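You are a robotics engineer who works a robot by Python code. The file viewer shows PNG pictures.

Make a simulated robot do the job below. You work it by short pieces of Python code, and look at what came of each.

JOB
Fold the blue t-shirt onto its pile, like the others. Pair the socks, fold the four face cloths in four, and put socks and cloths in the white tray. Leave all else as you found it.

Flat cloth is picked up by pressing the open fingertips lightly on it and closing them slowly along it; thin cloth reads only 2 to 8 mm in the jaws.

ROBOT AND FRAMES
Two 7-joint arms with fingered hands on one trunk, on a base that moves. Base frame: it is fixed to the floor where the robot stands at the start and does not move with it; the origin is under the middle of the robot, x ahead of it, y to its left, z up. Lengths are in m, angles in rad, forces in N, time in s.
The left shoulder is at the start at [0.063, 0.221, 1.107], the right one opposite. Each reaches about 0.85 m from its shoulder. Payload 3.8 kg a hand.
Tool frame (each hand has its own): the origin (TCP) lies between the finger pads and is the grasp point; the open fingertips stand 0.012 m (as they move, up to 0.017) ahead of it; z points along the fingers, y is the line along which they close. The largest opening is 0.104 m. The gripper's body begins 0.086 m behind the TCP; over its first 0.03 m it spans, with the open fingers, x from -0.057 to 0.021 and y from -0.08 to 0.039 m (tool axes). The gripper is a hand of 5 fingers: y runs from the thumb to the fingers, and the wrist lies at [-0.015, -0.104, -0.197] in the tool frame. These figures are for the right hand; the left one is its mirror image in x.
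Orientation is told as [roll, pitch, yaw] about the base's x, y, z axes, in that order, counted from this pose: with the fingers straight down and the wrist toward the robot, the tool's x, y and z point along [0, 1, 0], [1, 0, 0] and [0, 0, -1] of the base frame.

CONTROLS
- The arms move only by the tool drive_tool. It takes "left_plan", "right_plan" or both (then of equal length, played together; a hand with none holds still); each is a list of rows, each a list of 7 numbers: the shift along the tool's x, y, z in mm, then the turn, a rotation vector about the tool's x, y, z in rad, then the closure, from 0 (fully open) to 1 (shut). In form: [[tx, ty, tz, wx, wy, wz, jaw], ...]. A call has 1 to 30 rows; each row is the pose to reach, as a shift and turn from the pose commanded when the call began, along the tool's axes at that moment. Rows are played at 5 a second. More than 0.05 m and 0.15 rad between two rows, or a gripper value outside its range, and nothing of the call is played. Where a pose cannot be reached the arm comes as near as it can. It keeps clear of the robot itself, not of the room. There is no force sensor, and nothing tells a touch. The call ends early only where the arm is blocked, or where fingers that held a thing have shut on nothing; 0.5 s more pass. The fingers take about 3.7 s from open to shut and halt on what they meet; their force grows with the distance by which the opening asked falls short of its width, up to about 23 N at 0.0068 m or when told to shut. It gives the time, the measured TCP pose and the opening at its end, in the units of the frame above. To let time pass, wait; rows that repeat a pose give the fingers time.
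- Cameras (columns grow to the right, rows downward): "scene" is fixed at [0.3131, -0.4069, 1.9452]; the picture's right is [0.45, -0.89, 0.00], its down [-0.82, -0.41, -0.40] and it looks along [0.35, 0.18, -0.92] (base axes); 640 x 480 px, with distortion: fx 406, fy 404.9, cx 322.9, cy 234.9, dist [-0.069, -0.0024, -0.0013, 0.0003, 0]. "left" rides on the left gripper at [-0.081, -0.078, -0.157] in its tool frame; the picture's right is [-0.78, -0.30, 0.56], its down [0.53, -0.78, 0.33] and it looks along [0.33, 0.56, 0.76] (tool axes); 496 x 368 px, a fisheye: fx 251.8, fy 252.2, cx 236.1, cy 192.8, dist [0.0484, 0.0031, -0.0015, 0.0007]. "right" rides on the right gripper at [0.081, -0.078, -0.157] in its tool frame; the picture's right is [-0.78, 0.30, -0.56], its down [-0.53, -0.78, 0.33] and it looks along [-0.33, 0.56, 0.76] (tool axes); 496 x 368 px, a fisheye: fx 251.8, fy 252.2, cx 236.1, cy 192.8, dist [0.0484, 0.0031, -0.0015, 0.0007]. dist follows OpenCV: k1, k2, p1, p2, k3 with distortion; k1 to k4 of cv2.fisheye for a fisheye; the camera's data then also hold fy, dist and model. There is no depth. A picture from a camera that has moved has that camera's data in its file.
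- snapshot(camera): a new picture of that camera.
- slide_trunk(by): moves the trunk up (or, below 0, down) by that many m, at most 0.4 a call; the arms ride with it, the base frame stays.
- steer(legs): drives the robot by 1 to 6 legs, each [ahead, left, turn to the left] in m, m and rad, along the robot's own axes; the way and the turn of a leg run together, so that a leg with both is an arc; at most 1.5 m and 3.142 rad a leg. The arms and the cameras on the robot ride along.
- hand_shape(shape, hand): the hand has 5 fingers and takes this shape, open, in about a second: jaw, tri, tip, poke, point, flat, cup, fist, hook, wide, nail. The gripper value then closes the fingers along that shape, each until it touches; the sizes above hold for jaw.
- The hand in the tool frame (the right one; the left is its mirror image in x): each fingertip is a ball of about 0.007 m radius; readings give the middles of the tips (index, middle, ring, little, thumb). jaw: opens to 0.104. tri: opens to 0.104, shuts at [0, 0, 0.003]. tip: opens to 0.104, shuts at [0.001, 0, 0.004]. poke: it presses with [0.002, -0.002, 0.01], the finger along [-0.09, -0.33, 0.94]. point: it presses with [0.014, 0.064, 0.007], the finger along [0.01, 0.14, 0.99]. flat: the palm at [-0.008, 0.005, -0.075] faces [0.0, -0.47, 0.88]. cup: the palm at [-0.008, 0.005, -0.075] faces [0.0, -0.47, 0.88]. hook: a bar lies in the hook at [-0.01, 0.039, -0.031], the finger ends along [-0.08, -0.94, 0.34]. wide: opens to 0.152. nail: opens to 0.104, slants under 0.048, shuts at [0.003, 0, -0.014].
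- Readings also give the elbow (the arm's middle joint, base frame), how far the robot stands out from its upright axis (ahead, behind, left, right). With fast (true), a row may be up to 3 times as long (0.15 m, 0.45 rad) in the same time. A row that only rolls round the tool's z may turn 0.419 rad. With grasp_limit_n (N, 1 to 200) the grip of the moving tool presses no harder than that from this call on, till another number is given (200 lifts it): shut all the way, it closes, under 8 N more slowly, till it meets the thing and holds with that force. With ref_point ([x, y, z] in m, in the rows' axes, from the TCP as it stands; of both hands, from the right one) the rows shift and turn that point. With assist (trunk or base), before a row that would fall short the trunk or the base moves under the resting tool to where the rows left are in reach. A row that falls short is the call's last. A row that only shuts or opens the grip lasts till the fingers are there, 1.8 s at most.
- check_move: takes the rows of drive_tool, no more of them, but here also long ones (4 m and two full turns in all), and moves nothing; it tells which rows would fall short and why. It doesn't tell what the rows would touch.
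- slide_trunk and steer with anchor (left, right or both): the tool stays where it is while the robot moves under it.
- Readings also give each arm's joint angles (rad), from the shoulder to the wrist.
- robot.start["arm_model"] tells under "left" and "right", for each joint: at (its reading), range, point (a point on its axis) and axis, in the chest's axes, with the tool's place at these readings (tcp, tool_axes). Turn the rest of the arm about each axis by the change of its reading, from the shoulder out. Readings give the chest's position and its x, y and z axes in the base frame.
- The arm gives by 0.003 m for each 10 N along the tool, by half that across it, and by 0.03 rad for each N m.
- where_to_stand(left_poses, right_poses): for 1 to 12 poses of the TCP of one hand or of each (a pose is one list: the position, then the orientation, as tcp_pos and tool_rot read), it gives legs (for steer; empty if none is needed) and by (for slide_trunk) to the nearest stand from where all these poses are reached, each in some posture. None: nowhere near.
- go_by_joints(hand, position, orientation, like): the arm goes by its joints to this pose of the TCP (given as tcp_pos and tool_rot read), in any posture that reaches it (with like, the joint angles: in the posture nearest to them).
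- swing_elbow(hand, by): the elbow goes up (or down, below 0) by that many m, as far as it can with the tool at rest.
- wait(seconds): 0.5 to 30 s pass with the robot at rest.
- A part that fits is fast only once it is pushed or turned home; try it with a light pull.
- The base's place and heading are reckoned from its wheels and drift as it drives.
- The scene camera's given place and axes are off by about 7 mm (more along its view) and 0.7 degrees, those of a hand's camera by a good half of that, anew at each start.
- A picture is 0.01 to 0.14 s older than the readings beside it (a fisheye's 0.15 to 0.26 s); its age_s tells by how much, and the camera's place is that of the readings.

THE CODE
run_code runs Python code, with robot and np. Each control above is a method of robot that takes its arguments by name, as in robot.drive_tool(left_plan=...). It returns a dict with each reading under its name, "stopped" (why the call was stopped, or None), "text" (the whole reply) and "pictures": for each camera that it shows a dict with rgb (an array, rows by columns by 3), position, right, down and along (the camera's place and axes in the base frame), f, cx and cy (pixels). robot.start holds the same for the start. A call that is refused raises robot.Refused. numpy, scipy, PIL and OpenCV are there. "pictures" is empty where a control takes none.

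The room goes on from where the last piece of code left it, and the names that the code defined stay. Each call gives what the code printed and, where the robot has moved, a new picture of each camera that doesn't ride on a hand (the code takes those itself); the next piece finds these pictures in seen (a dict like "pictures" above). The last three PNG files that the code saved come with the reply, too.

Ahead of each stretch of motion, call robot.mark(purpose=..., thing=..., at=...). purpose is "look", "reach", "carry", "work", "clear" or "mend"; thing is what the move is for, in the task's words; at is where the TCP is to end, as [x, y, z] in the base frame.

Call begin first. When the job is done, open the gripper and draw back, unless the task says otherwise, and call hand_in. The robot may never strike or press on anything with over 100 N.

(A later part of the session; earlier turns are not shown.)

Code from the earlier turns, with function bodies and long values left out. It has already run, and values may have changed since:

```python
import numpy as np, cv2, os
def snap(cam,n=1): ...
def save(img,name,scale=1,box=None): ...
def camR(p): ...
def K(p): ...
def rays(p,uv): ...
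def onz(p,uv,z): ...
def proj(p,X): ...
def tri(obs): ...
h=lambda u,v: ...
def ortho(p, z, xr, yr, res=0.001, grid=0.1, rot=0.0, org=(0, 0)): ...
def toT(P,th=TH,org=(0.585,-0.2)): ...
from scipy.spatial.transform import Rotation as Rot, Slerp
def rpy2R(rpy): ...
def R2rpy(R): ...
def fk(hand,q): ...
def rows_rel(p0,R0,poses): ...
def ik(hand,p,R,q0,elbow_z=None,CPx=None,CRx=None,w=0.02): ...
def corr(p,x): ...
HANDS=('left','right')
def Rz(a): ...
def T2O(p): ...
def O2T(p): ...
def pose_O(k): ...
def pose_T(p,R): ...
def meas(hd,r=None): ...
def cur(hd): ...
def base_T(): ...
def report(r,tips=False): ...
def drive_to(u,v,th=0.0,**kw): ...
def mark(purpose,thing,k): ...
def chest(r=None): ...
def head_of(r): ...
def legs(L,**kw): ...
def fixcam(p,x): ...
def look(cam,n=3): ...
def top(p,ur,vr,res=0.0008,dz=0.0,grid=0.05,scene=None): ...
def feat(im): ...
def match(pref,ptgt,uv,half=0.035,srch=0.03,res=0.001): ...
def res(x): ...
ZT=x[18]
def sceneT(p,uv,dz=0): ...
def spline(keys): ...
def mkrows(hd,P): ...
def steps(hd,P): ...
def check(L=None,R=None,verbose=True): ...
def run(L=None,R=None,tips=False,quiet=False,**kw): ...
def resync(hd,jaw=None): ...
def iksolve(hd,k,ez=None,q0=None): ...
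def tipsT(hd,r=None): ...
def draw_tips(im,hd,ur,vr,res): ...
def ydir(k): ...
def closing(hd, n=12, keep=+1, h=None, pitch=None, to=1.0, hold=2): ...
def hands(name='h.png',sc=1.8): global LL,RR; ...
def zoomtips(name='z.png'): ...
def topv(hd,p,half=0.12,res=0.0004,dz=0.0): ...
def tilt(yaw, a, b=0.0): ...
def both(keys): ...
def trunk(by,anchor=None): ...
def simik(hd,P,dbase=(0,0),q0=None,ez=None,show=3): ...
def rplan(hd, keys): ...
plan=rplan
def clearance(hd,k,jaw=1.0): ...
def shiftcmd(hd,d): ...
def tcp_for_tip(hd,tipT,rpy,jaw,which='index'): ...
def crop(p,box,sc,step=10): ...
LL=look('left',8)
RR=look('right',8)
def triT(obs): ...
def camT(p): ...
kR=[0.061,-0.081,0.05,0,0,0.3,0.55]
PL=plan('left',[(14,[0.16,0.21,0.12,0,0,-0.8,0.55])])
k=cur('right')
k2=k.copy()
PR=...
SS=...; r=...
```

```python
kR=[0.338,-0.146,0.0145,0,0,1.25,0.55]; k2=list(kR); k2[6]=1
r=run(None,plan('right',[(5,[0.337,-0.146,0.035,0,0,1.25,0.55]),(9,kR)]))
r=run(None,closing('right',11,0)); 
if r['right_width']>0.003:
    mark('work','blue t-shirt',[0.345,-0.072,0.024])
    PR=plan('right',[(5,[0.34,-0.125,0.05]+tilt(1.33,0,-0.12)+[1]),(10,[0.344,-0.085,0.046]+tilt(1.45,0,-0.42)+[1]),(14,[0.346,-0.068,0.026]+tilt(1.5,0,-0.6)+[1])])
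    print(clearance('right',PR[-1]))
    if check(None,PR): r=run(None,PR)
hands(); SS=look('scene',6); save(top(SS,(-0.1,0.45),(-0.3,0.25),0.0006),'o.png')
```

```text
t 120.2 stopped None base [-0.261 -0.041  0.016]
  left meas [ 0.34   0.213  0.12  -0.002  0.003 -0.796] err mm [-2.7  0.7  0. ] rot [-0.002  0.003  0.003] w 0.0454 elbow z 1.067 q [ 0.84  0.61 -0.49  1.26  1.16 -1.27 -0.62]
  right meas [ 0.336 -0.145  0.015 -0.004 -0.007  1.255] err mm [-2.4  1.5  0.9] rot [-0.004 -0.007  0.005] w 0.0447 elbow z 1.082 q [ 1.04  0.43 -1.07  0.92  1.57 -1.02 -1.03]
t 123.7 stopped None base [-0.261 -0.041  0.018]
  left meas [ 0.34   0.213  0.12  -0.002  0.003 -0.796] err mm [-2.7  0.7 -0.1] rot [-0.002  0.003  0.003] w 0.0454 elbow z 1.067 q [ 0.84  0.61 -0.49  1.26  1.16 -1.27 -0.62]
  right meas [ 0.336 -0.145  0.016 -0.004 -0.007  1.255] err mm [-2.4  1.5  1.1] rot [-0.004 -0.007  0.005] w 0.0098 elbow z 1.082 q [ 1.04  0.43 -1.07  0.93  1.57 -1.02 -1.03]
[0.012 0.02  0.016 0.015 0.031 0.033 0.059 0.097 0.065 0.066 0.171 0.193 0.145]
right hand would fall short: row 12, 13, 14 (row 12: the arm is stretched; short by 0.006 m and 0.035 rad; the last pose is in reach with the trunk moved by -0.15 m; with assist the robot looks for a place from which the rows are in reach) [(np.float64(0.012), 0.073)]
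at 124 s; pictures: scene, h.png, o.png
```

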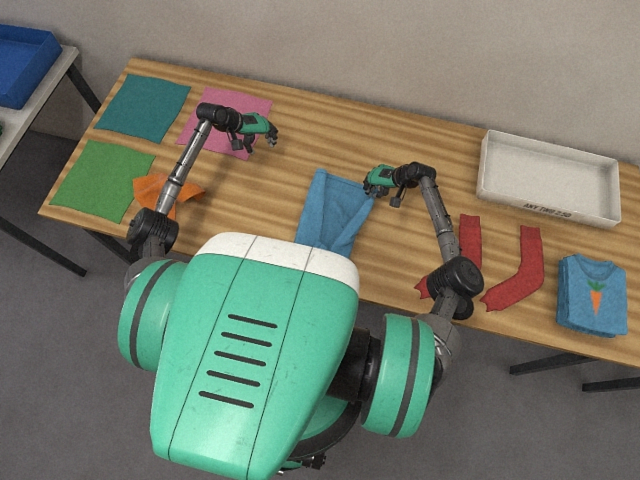

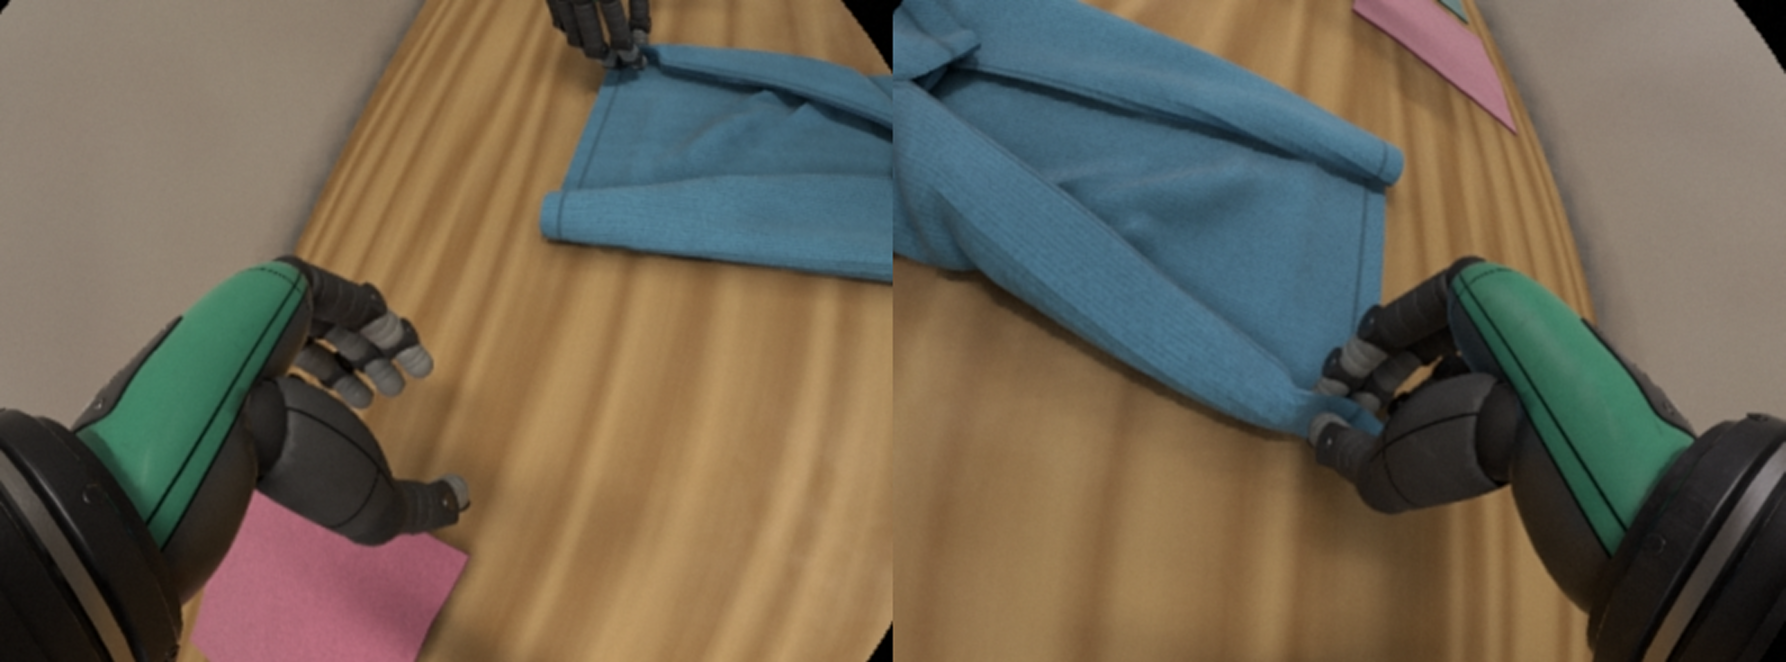

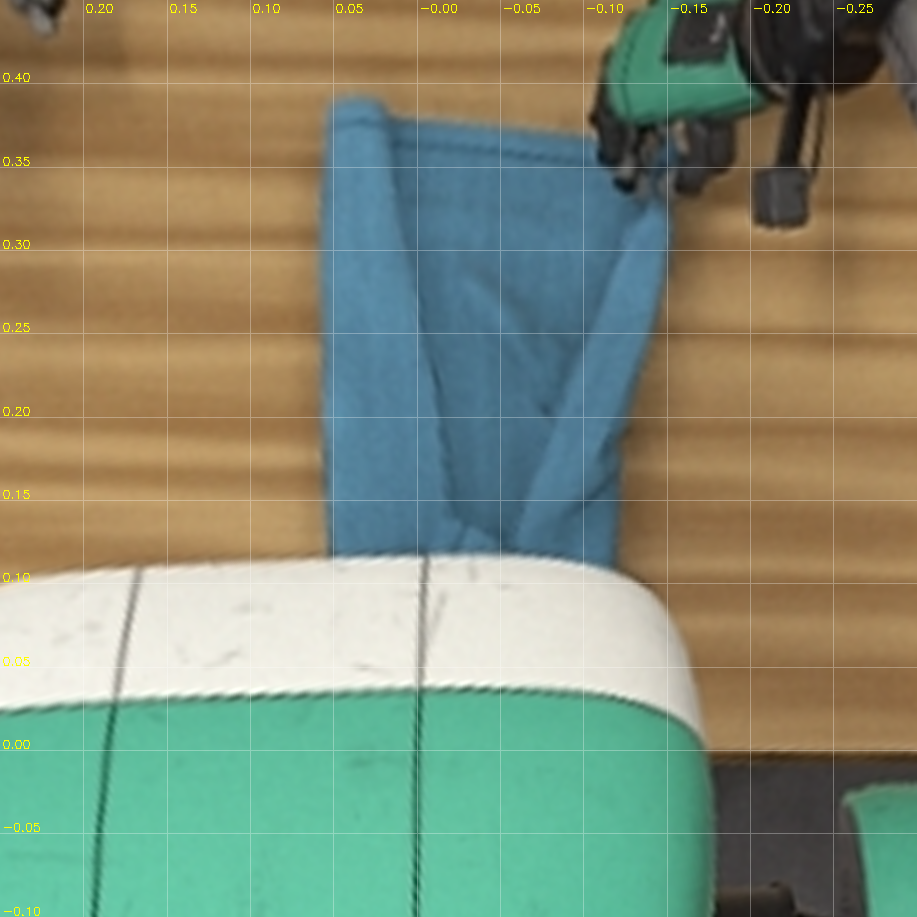

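```python
shiftcmd('left',[-0.0025,0,0]); shiftcmd('right',[-0.0024,0.001,0])
PR=plan('right',[(5,[0.338,-0.125,0.05]+tilt(1.3,0.03,-0.1)+[1]),(10,[0.341,-0.088,0.046]+tilt(1.33,0.1,-0.33)+[1]),(14,[0.343,-0.070,0.026]+tilt(1.35,0.13,-0.45)+[1])])
if check(None,PR): r=run(None,PR)
hands(); SS=look('scene',6); save(top(SS,(-0.1,0.45),(-0.3,0.25),0.0006),'o.png')
```

```text
every row is in reach [(np.float64(0.012), 0.055)]
t 127.0 stopped None base [-0.261 -0.041  0.016]
  left meas [ 0.34   0.213  0.12  -0.002  0.003 -0.796] err mm [-0.2  0.8 -0.1] rot [-0.002  0.003  0.003] w 0.0454 elbow z 1.0679 q [ 0.84  0.61 -0.49  1.26  1.16 -1.27 -0.62]
  right meas [ 0.342 -0.071  0.027 -0.234  0.405  1.337] err mm [-0.6 -0.9  0.8] rot [-0.004 -0.005  0.005] w 0.007 elbow z 1.1171 q [ 1.24  0.13 -1.37  0.84  1.18 -1.09 -0.74]
at 127 s; pictures: scene, h.png, o.png
```

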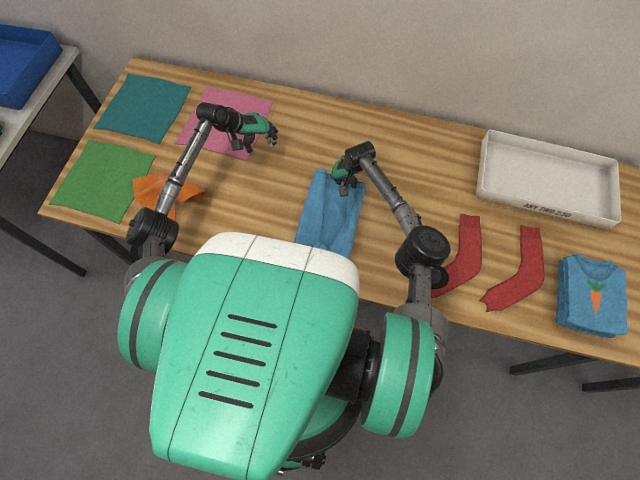

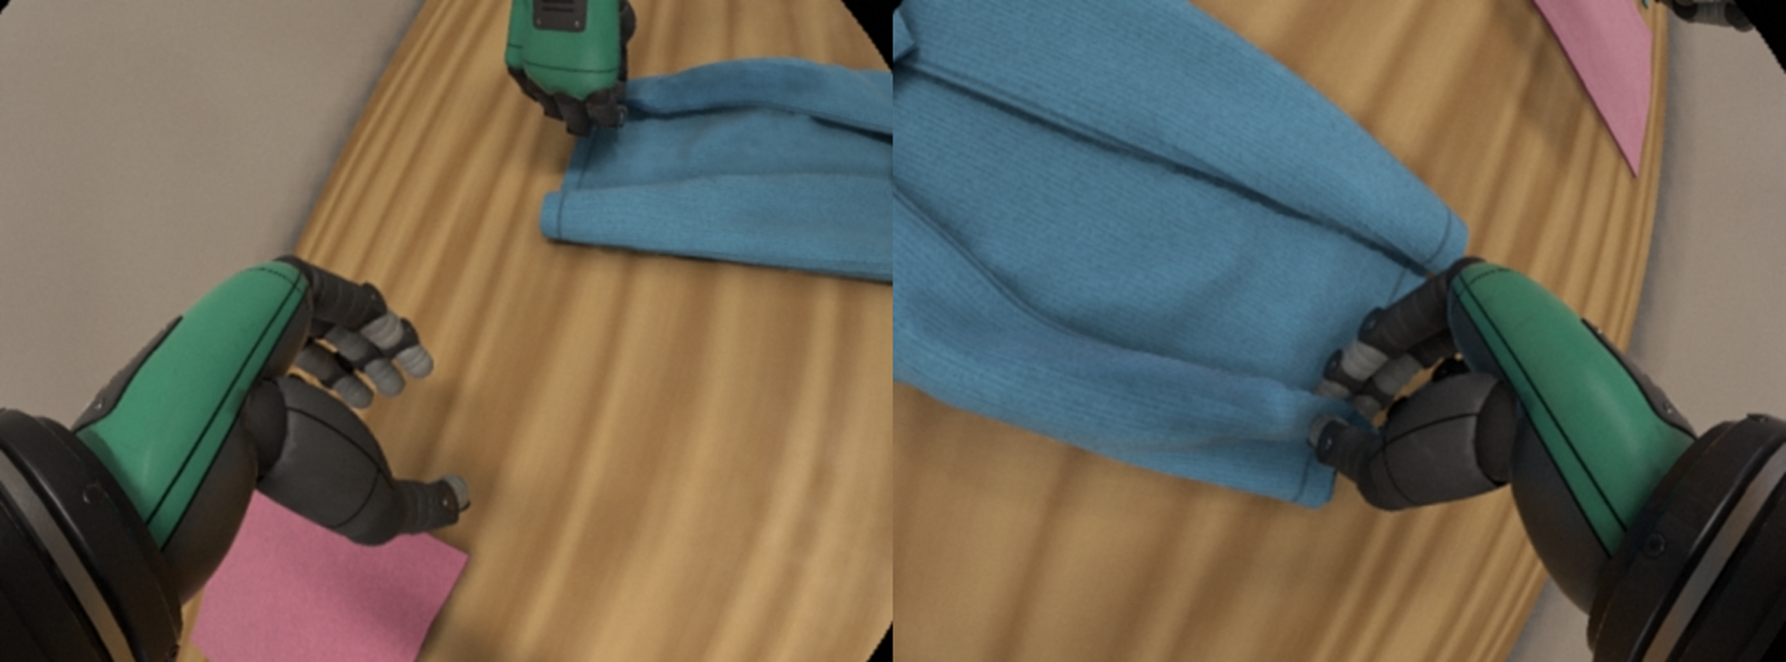

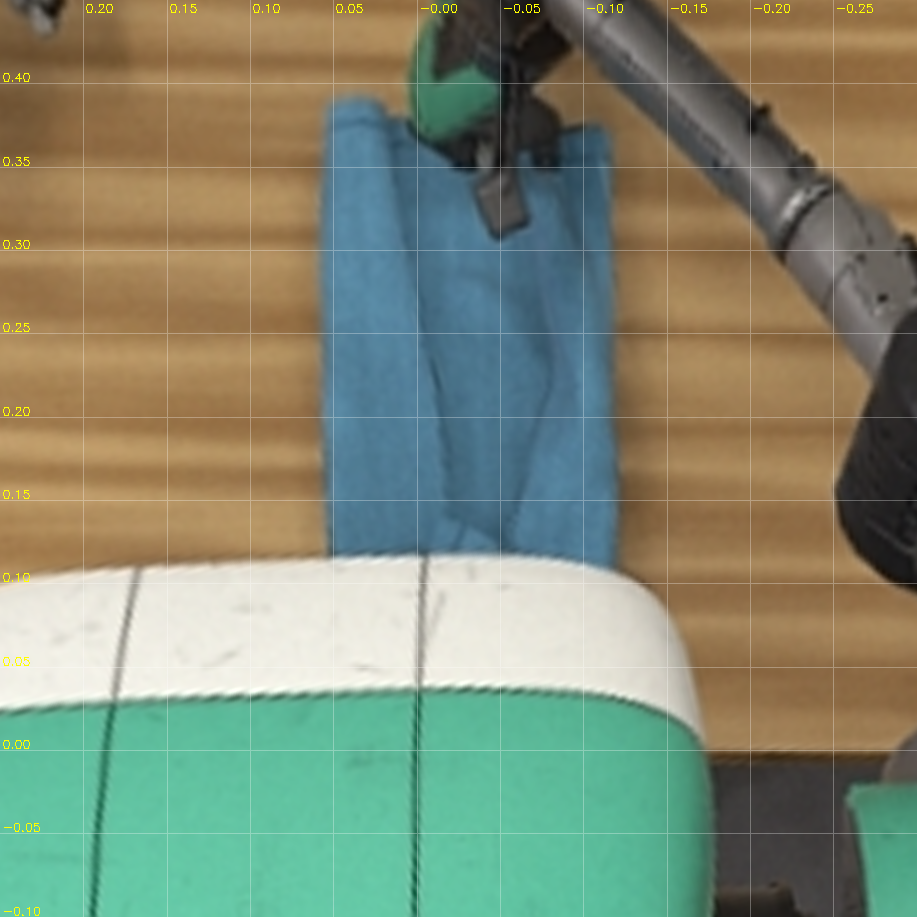

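```python
def settle():
    # re-read after a base move: the first reading can be taken while the base still sways
    pass
PR=plan('right',[(8,[0.343,-0.064,0.026]+tilt(1.33,0.1,-0.25)+[0.65]),(13,[0.335,-0.06,0.085]+tilt(1.2,0.1,-0.1)+[0.55]),(22,[0.25,-0.12,0.14]+tilt(0.6,0.2,0.2)+[0.5])])
PL=plan('left',[(8,cur('left')),(22,[0.25,0.12,0.14]+tilt(-0.5,0.25,-0.25)+[0.5])])
mark('clear','blue t-shirt',PR[-1])
if check(PL,PR):
    r=run(PL,PR,quiet=True)
    mark('reach','blue t-shirt',[-0.02,-0.09,0.0])
    r=legs([[-0.20,0.008,0]])
    SS=look('scene',6); save(top(SS,(-0.1,0.45),(-0.3,0.25),0.0006),'o.png'); hands()
    for ro in (0.5,):
        PL=plan('left',[(11,[-0.045,0.07,0.10,-ro,-0.85,0,0.45]),(22,[-0.085,0.03,0.0,-ro,-1.62,0,0.42])])
        PR=plan('right',[(11,[-0.045,-0.12,0.10,ro,-0.85,0,0.45]),(22,[-0.085,-0.10,0.0,ro,-1.62,0,0.42])])
        check(PL,PR); print(min(clearance('left',k,k[6]).min() for k in PL),min(clearance('right',k,k[6]).min() for k in PR))
```

```text
every row is in reach [(np.float64(0.014), 0.051), (np.float64(0.018), 0.108)]
t 134.1 stopped None base [-0.457 -0.039  0.021]
  left meas [ 0.055  0.128  0.14  -0.108 -0.328 -0.441] err mm [-0.1  0.1 -0.3] rot [0.    0.007 0.002] w 0.0503 elbow z 1.007 q [ 0.26  0.71 -0.28  2.03  0.82 -0.93  0.08]
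  right meas [ 0.056 -0.113  0.14   0.059 -0.281  0.583] err mm [-0.8 -0.6  0.4] rot [ 0.003 -0.005  0.004] w 0.0514 elbow z 1.0929 q [ 0.82  0.92 -1.01  2.02  0.73 -0.78  0.54]
right hand would fall short: row 17, 18, 19, 20, 21, 22 (row 17: the arm would meet the robot's body; short by 0.008 m and 0.052 rad; another posture of the arm reaches the last pose; with assist the robot looks for a place from which the rows are in reach) [(np.float64(0.015), 0.093), (np.float64(0.014), 0.093)]
0.0712409440426254 0.07100996867192427
at 134 s; pictures: scene, o.png, h.png
```

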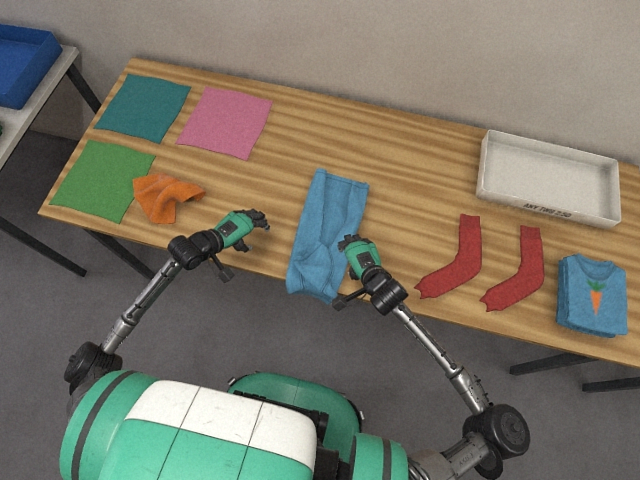

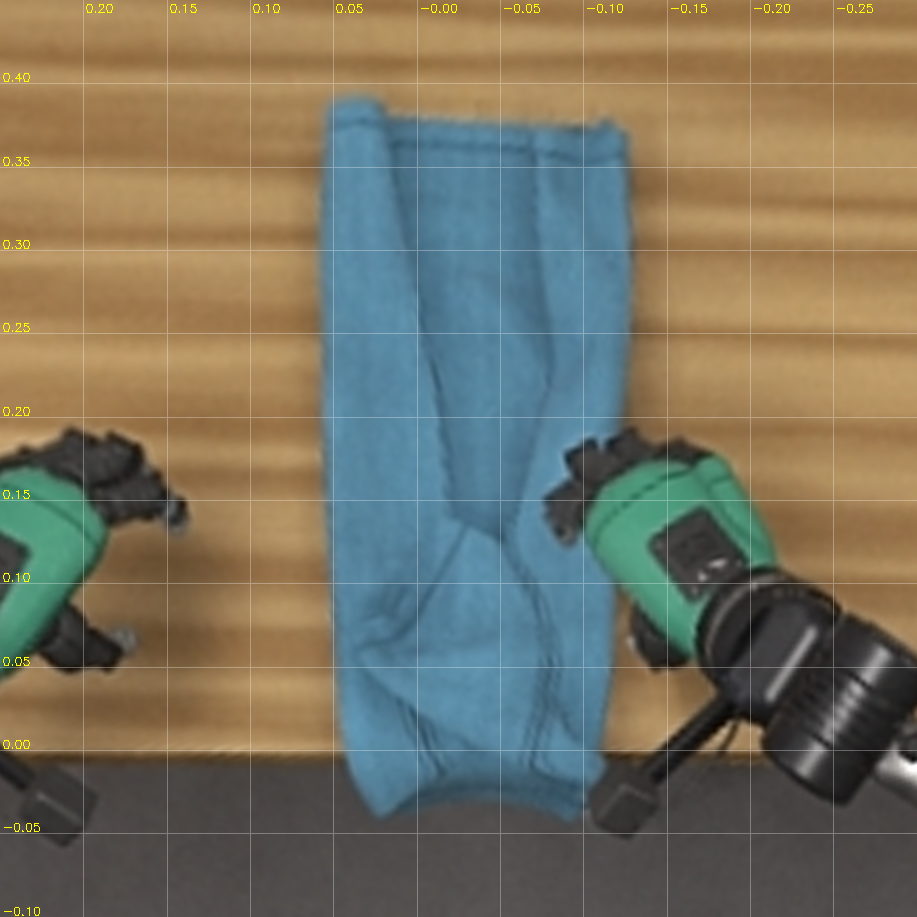

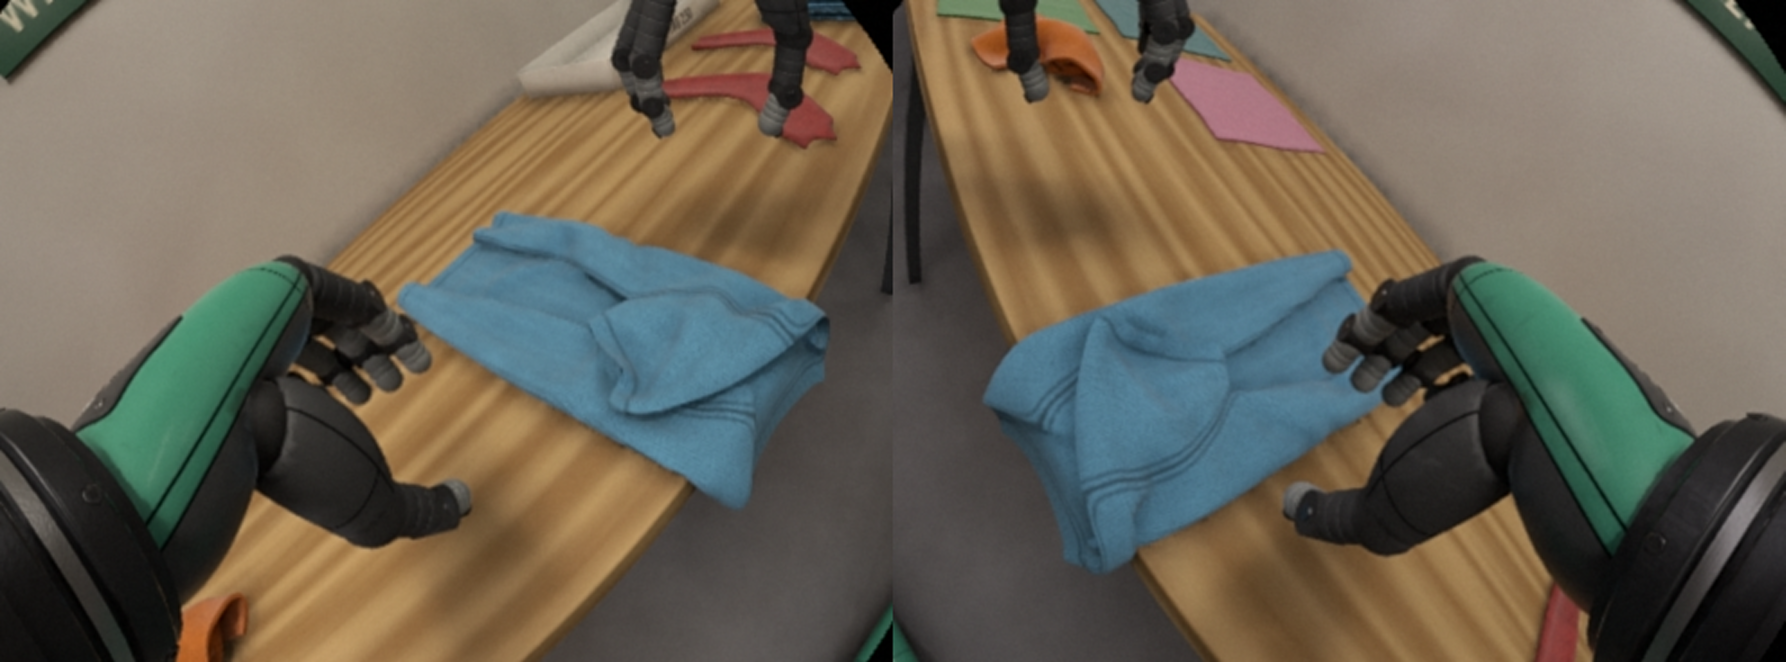

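```python
print('left corner',triT([(LL,(411,281)),(RR,(51,224))]))
print('right peak',triT([(LL,(456.5,210.5)),(RR,(96,312))]))
print('right loop',triT([(LL,(459,178)),(RR,(111,316))]))
print('left seam',triT([(LL,(418,230)),(RR,(83,240))]))
def edge_u(p,vs,rng=0.03):
    # front edge of the table top as this camera sees it
    out=[]
    for v in vs:
        im=top(p,(-rng,rng),(v-0.01,v+0.01),0.0005,0,0).astype(float); w=(im[...,0]-im[...,2]).mean(1); g=np.diff(cv2.GaussianBlur(w[:,None],(0,0),2)[:,0])
        out.append(round(rng-(np.argmin(g)+0.5)*0.0005,4))
    return out
print('edge L',edge_u(LL,[0.08,0.12,0.16,-0.16]),'edge R',edge_u(RR,[0.08,0.12,-0.15,-0.19]),'scene',edge_u(SS,[0.08,0.12,-0.3]))
for ro,pi,u in ((0.5,-1.4,-0.07),(0.7,-1.5,-0.07),(0.7,-1.35,-0.07),(0.6,-1.25,-0.07),(0.85,-1.5,-0.07)):
    PL=plan('left',[(10,[-0.035,0.07,0.10,-ro,-0.8,0,0.45]),(20,[u,0.035,0.005,-ro,pi,0,0.42])])
    PR=plan('right',[(10,[-0.035,-0.12,0.10,ro,-0.8,0,0.45]),(20,[u,-0.105,0.005,ro,pi,0,0.42])])
    print(ro,pi,u,end=' '); check(PL,PR)
```

```text
left corner (array([-0.023,  0.029, -0.033]), [0.0025, 0.0025])
right peak (array([-0.023, -0.09 , -0.039]), [0.0026, 0.0026])
right loop (array([-0.018, -0.105,  0.005]), [0.0001, 0.0001])
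left seam (array([-0.003, -0.018, -0.002]), [0.0019, 0.0019])
edge L [np.float64(-0.0033), np.float64(-0.0033), np.float64(-0.0038), np.float64(-0.0023)] edge R [np.float64(0.0022), np.float64(0.0022), np.float64(0.0038), np.float64(0.0118)] scene [np.float64(-0.0067), np.float64(-0.0053), np.float64(0.0168)]
0.5 -1.4 -0.07 every row is in reach [(np.float64(0.015), 0.081), (np.float64(0.014), 0.096)]
0.7 -1.5 -0.07 every row is in reach [(np.float64(0.015), 0.093), (np.float64(0.014), 0.104)]
0.7 -1.35 -0.07 every row is in reach [(np.float64(0.015), 0.091), (np.float64(0.014), 0.104)]
0.6 -1.25 -0.07 every row is in reach [(np.float64(0.015), 0.085), (np.float64(0.014), 0.1)]
0.85 -1.5 -0.07 every row is in reach [(np.float64(0.015), 0.102), (np.float64(0.014), 0.114)]
at 134 s; pictures: scene
```

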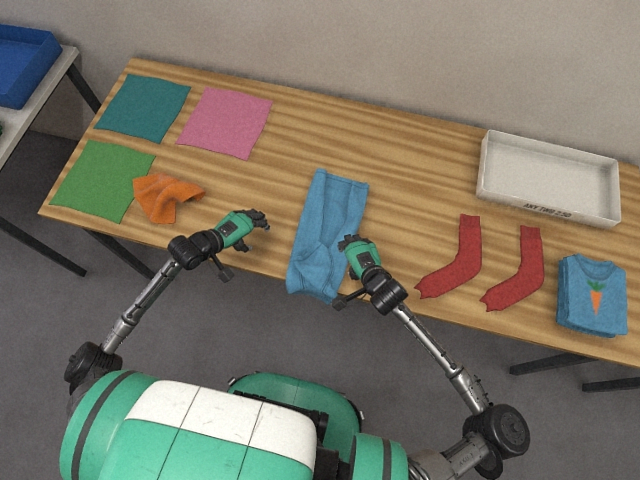

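```python
ro=0.6
for pi in (-1.55,-1.5,-1.45,-1.4):
    PL=plan('left',[(10,[-0.04,0.07,0.10,-ro,-0.8,0,0.40]),(21,[-0.062,0.032,-0.012,-ro,pi,0,0.33])])
    PR=plan('right',[(10,[-0.04,-0.115,0.10,ro,-0.8,0,0.40]),(21,[-0.062,-0.097,-0.012,ro,pi,0,0.33])])
    ok=check(PL,PR)
    if ok: break
print(pi,PL[12:,:3])
if ok:
    r=run(PL,PR,tips=True); hands()
```

```text
every row is in reach [(np.float64(0.016), 0.091), (np.float64(0.014), 0.099)]
-1.55 [[-0.049  0.056  0.071]
 [-0.052  0.052  0.057]
 [-0.054  0.047  0.043]
 [-0.057  0.043  0.029]
 [-0.058  0.039  0.016]
 [-0.06   0.036  0.005]
 [-0.061  0.034 -0.004]
 [-0.062  0.033 -0.01 ]
 [-0.062  0.032 -0.012]]
t 138.6 stopped None base [-0.457 -0.039  0.021]
  left meas [-0.063  0.033 -0.011 -0.459 -1.543 -0.135] err mm [-1.5  1.   0.5] rot [ 0.141  0.007 -0.135] w 0.0708 elbow z 0.942 q [ 0.04  0.32 -0.73  1.01  0.25  1.39  0.07]
    tips [[-0.0057, 0.0418, 0.0048], [0.011, 0.0407, 0.0038], [0.0288, 0.0421, -0.0002], [0.0425, 0.0428, -0.013], [0.0001, -0.0426, 0.0031]]
  right meas [-0.064 -0.098 -0.011  0.885 -1.554 -0.282] err mm [-1.7 -0.5  0.8] rot [ 0.285 -0.004 -0.282] w 0.0677 elbow z 0.9333 q [-0.08  0.1  -0.3   1.01 -0.18  1.4   0.25]
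    tips [[0.0067, 0.0415, 0.0045], [-0.0112, 0.0419, 0.0041], [-0.0272, 0.042, 0.0011], [-0.0426, 0.0438, -0.0139], [-0.0004, -0.0424, 0.0028]]
at 139 s; pictures: scene, h.png
```

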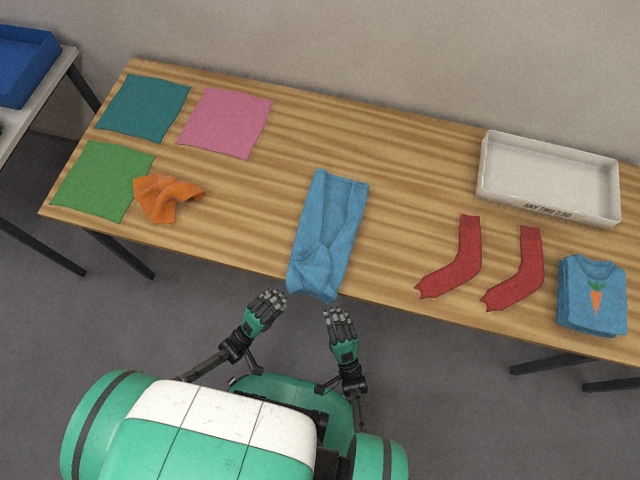

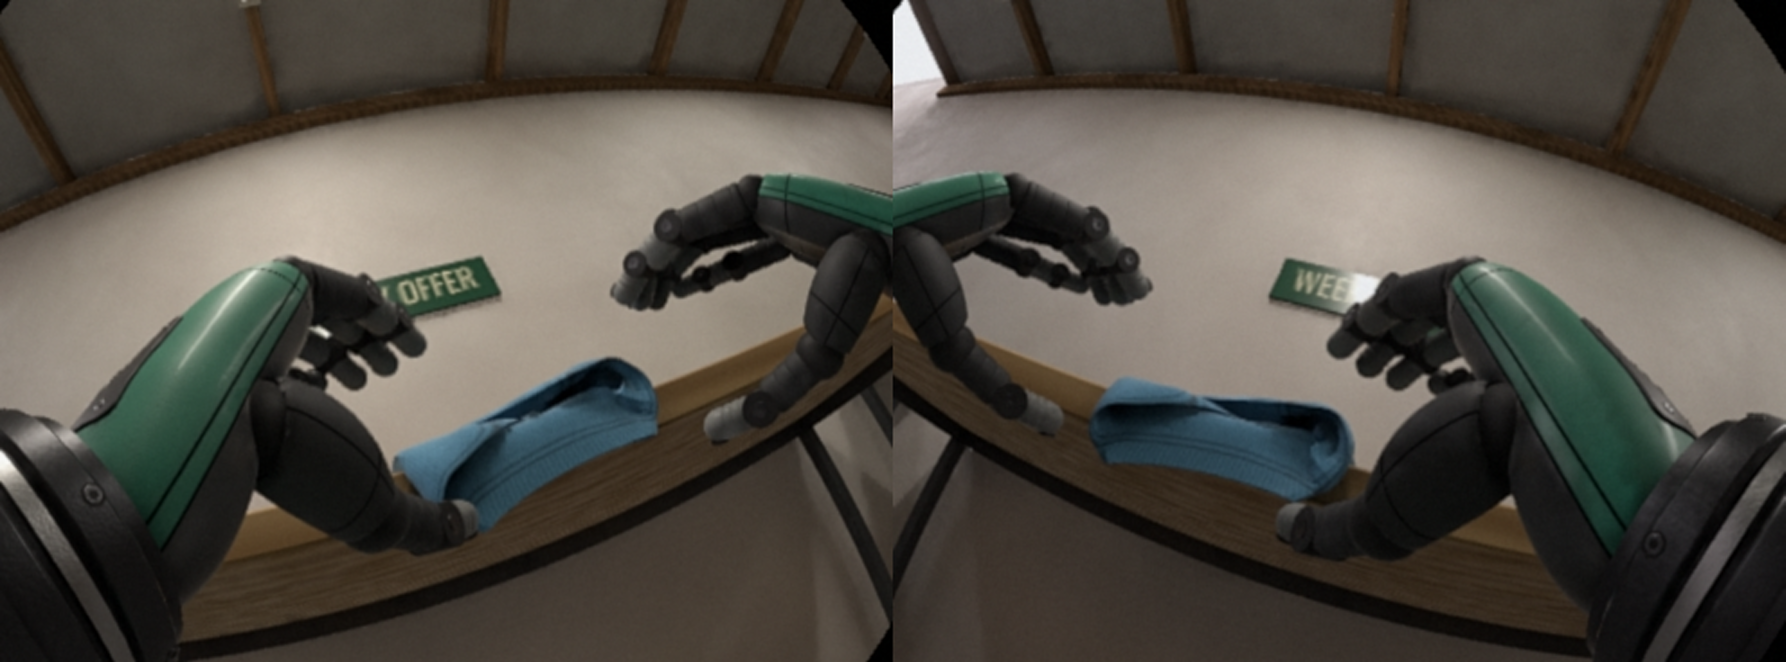

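```python
def report(r,tips=False):
    print('t',r['time'],'stopped',r['stopped'],'base',base_T())
    for hd in HANDS:
        m=meas(hd,r); c=cur(hd); e=Rot.from_matrix(rpy2R(m[3:6])@rpy2R(c[3:6]).T).as_rotvec()
        print(' ',hd,'meas',m,'err mm',((m-c[:6])[:3]*1000).round(1),'rot',e.round(3),'w',r[hd+'_width'],'elbow z',round(r[hd+'_elbow'][2],2),'q',np.round(r[hd+'_joint angles'],2))
        if tips: print('    tips',r[hd+'_fingertips'])
g=lambda x,y:((x+.5)/1.8-.5,(y+.5)/1.8-.5)
gr=lambda x,y:g(x-893,y)
print('right peak',triT([(LL,g(657,432)),(RR,gr(1299,501))]))
print('left peak',triT([(LL,g(483,531)),(RR,gr(1108,464))]))
def onT(p,uv,dz=0): return np.array([O2T(q)-[0,0,ZT] for q in onz(p,uv,ZT+dz)])
print(onT(LL,[g(780,335),g(680,378),g(260,512)]),onT(RR,[gr(1000,346),gr(1080,376),gr(1530,517)]))
print(tipsT('left'),tipsT('right'))
save(np.hstack([crop(LL,(200,180,400,320),4.5),crop(RR,(90,180,290,320),4.5)]),'z.png')
```

```text
right peak (array([-0.019, -0.095, -0.035]), [0.0017, 0.0017])
left peak (array([-0.003,  0.017, -0.048]), [0.0025, 0.0025])
[[ 0.007 -0.27  -0.   ]
 [ 0.013 -0.156 -0.   ]
 [ 0.024  0.139 -0.   ]] [[ 0.     0.151 -0.   ]
 [-0.001  0.068 -0.   ]
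 [ 0.015 -0.225 -0.   ]]
[[-0.062  0.025  0.03 ]
 [-0.053  0.04   0.029]
 [-0.046  0.057  0.03 ]
 [-0.049  0.075  0.031]
 [-0.062  0.032 -0.054]] [[-0.063 -0.09   0.03 ]
 [-0.053 -0.105  0.031]
 [-0.047 -0.119  0.03 ]
 [-0.05  -0.141  0.032]
 [-0.062 -0.096 -0.054]]
at 139 s; pictures: z.png
```

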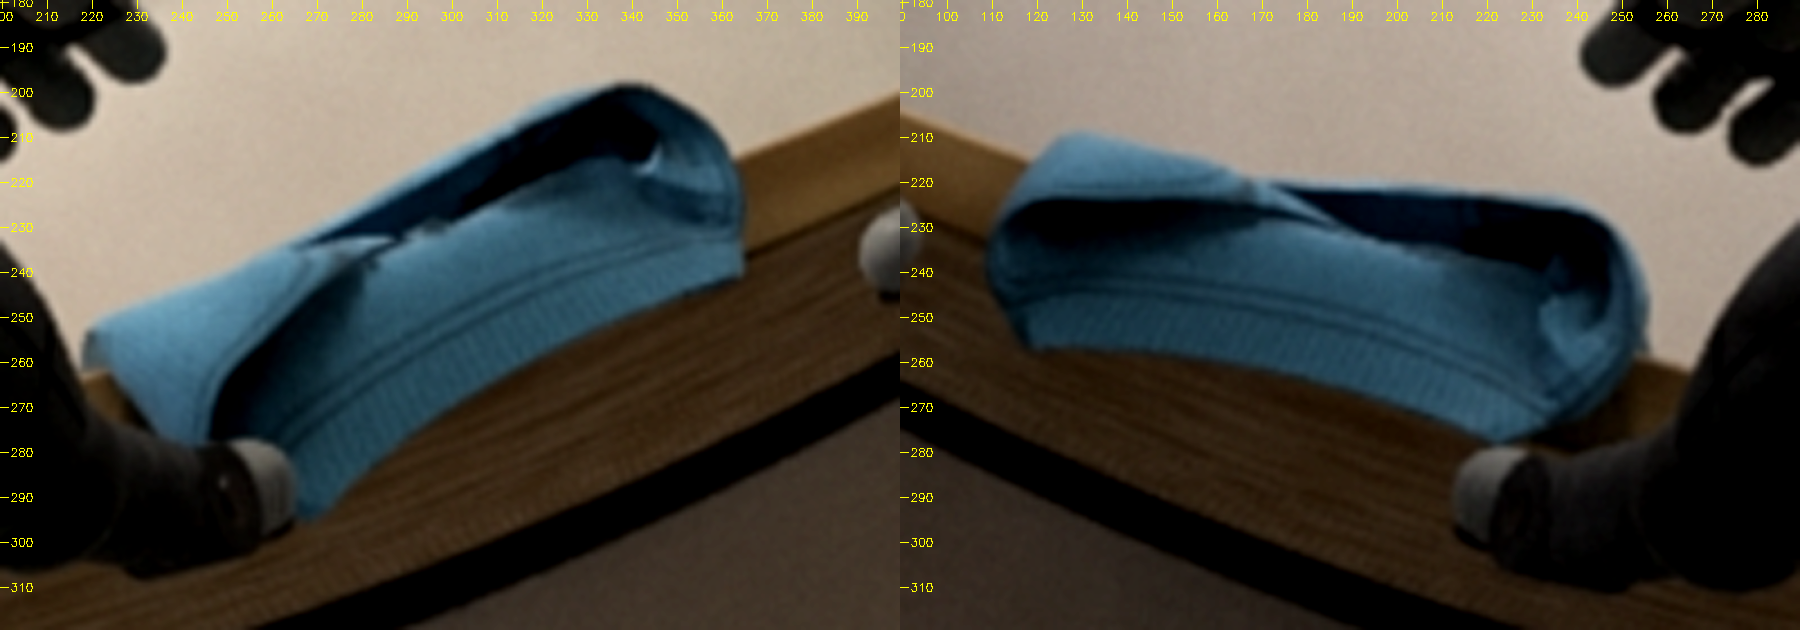

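```python
pi=-1.55
PL=plan('left',[(3,[-0.05,0.031,-0.015,-ro,pi,0,0.2]),(9,[-0.003,0.029,-0.015,-ro,pi,0,0.2]),(26,[-0.004,0.029,0.008,-ro,pi,0,1]),(28,[-0.004,0.029,0.008,-ro,pi,0,1])])
PR=plan('right',[(3,[-0.05,-0.096,-0.012,ro,pi,0,0.2]),(9,[-0.003,-0.094,-0.012,ro,pi,0,0.2]),(26,[-0.004,-0.094,0.009,ro,pi,0,1]),(28,[-0.004,-0.094,0.009,ro,pi,0,1])])
for P in (PL,PR): P[8:26,6]=np.linspace(0.2,1,18); P[8:26,2]=np.linspace(P[8,2],P[-1,2],18)
if check(PL,PR):
    r=run(PL,PR,tips=True,grasp_limit_n=14); hands()
    save(np.hstack([crop(LL,(190,150,410,310),4),crop(RR,(86,150,306,310),4)]),'z.png')
```

```text
every row is in reach [(np.float64(0.011), 0.0), (np.float64(0.011), 0.0)]
t 145.4 stopped None base [-0.457 -0.039  0.021]
  left meas [-0.005  0.03   0.004 -0.438 -1.527 -0.157] err mm [-1.4  1.1 -4.2] rot [0.007 0.022 0.005] w 0.0083 elbow z 0.94 q [ 0.16  0.29 -0.71  0.96  0.26  1.31  0.13]
    tips [[-0.0055, 0.0017, 0.0002], [0.0109, 0.0064, 0.002], [0.0267, 0.0047, -0.0001], [0.0431, 0.0073, -0.012], [0.0, -0.0314, 0.0048]]
  right meas [-0.006 -0.094  0.009  0.789 -1.55  -0.184] err mm [-1.7 -0.3  0. ] rot [ 0.004 -0.     0.005] w 0.0088 elbow z 0.93 q [ 0.04  0.09 -0.29  0.98 -0.18  1.31  0.29]
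    tips [[0.0063, 0.012, 0.0033], [-0.0101, 0.0121, 0.0042], [-0.0266, 0.0057, 0.0016], [-0.0421, 0.0084, -0.0123], [0.0013, -0.0073, 0.0013]]
at 145 s; pictures: scene, h.png, z.png
```

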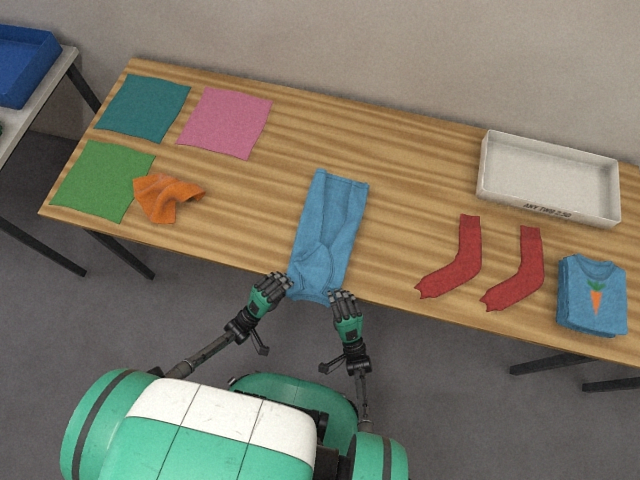

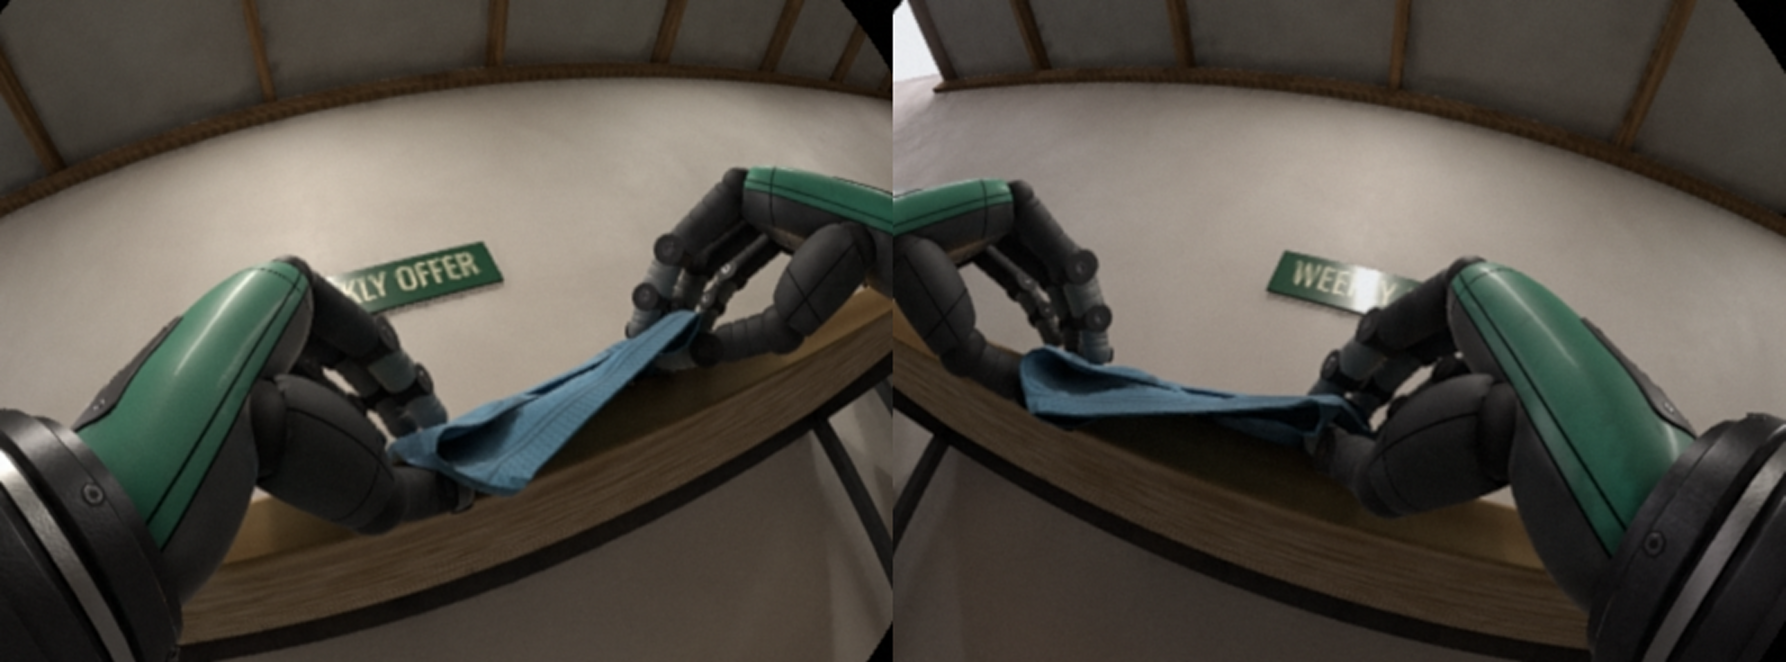

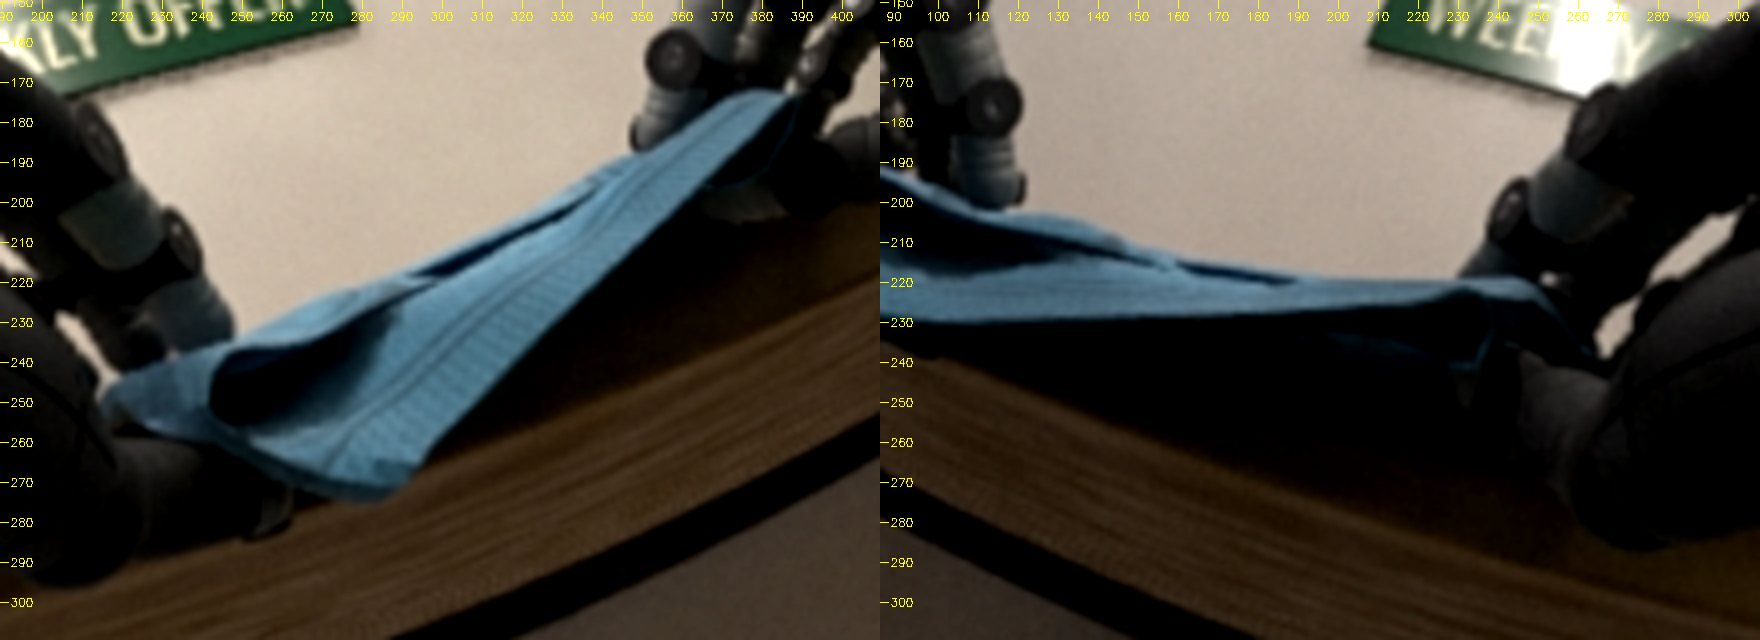

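```python
k=cur('left'); k1=k.copy(); k1[0]-=0.007; k1[2]=0.003; k2=k1.copy(); k2[2]=0.007
mark('mend','blue t-shirt',k2)
r=run(plan('left',[(3,k1),(6,k2),(8,k2)]),None,tips=True); hands()
save(np.hstack([crop(LL,(190,150,410,310),4),crop(RR,(46,150,266,310),4)]),'z.png')
```

```text
t 148.2 stopped None base [-0.457 -0.039  0.021]
  left meas [-0.013  0.03   0.007 -0.454 -1.541 -0.141] err mm [-2.   1.4  0. ] rot [0.004 0.009 0.005] w 0.0 elbow z 0.94 q [ 0.14  0.3  -0.71  0.98  0.25  1.31  0.12]
    tips [[-0.0057, 0.0038, 0.0037], [0.0116, 0.0046, 0.0029], [0.028, 0.0006, 0.0004], [0.0428, 0.0018, -0.0124], [0.0002, -0.0099, 0.0033]]
  right meas [-0.007 -0.094  0.009  0.812 -1.55  -0.207] err mm [-2.6 -0.2  0.4] rot [ 0.004 -0.     0.005] w 0.0086 elbow z 0.93 q [ 0.04  0.09 -0.29  0.98 -0.18  1.31  0.29]
    tips [[0.0063, 0.012, 0.0033], [-0.0101, 0.0121, 0.0042], [-0.0271, 0.0047, 0.0011], [-0.0428, 0.0068, -0.0113], [0.0013, -0.0073, 0.0013]]
at 148 s; pictures: scene, h.png, z.png
```

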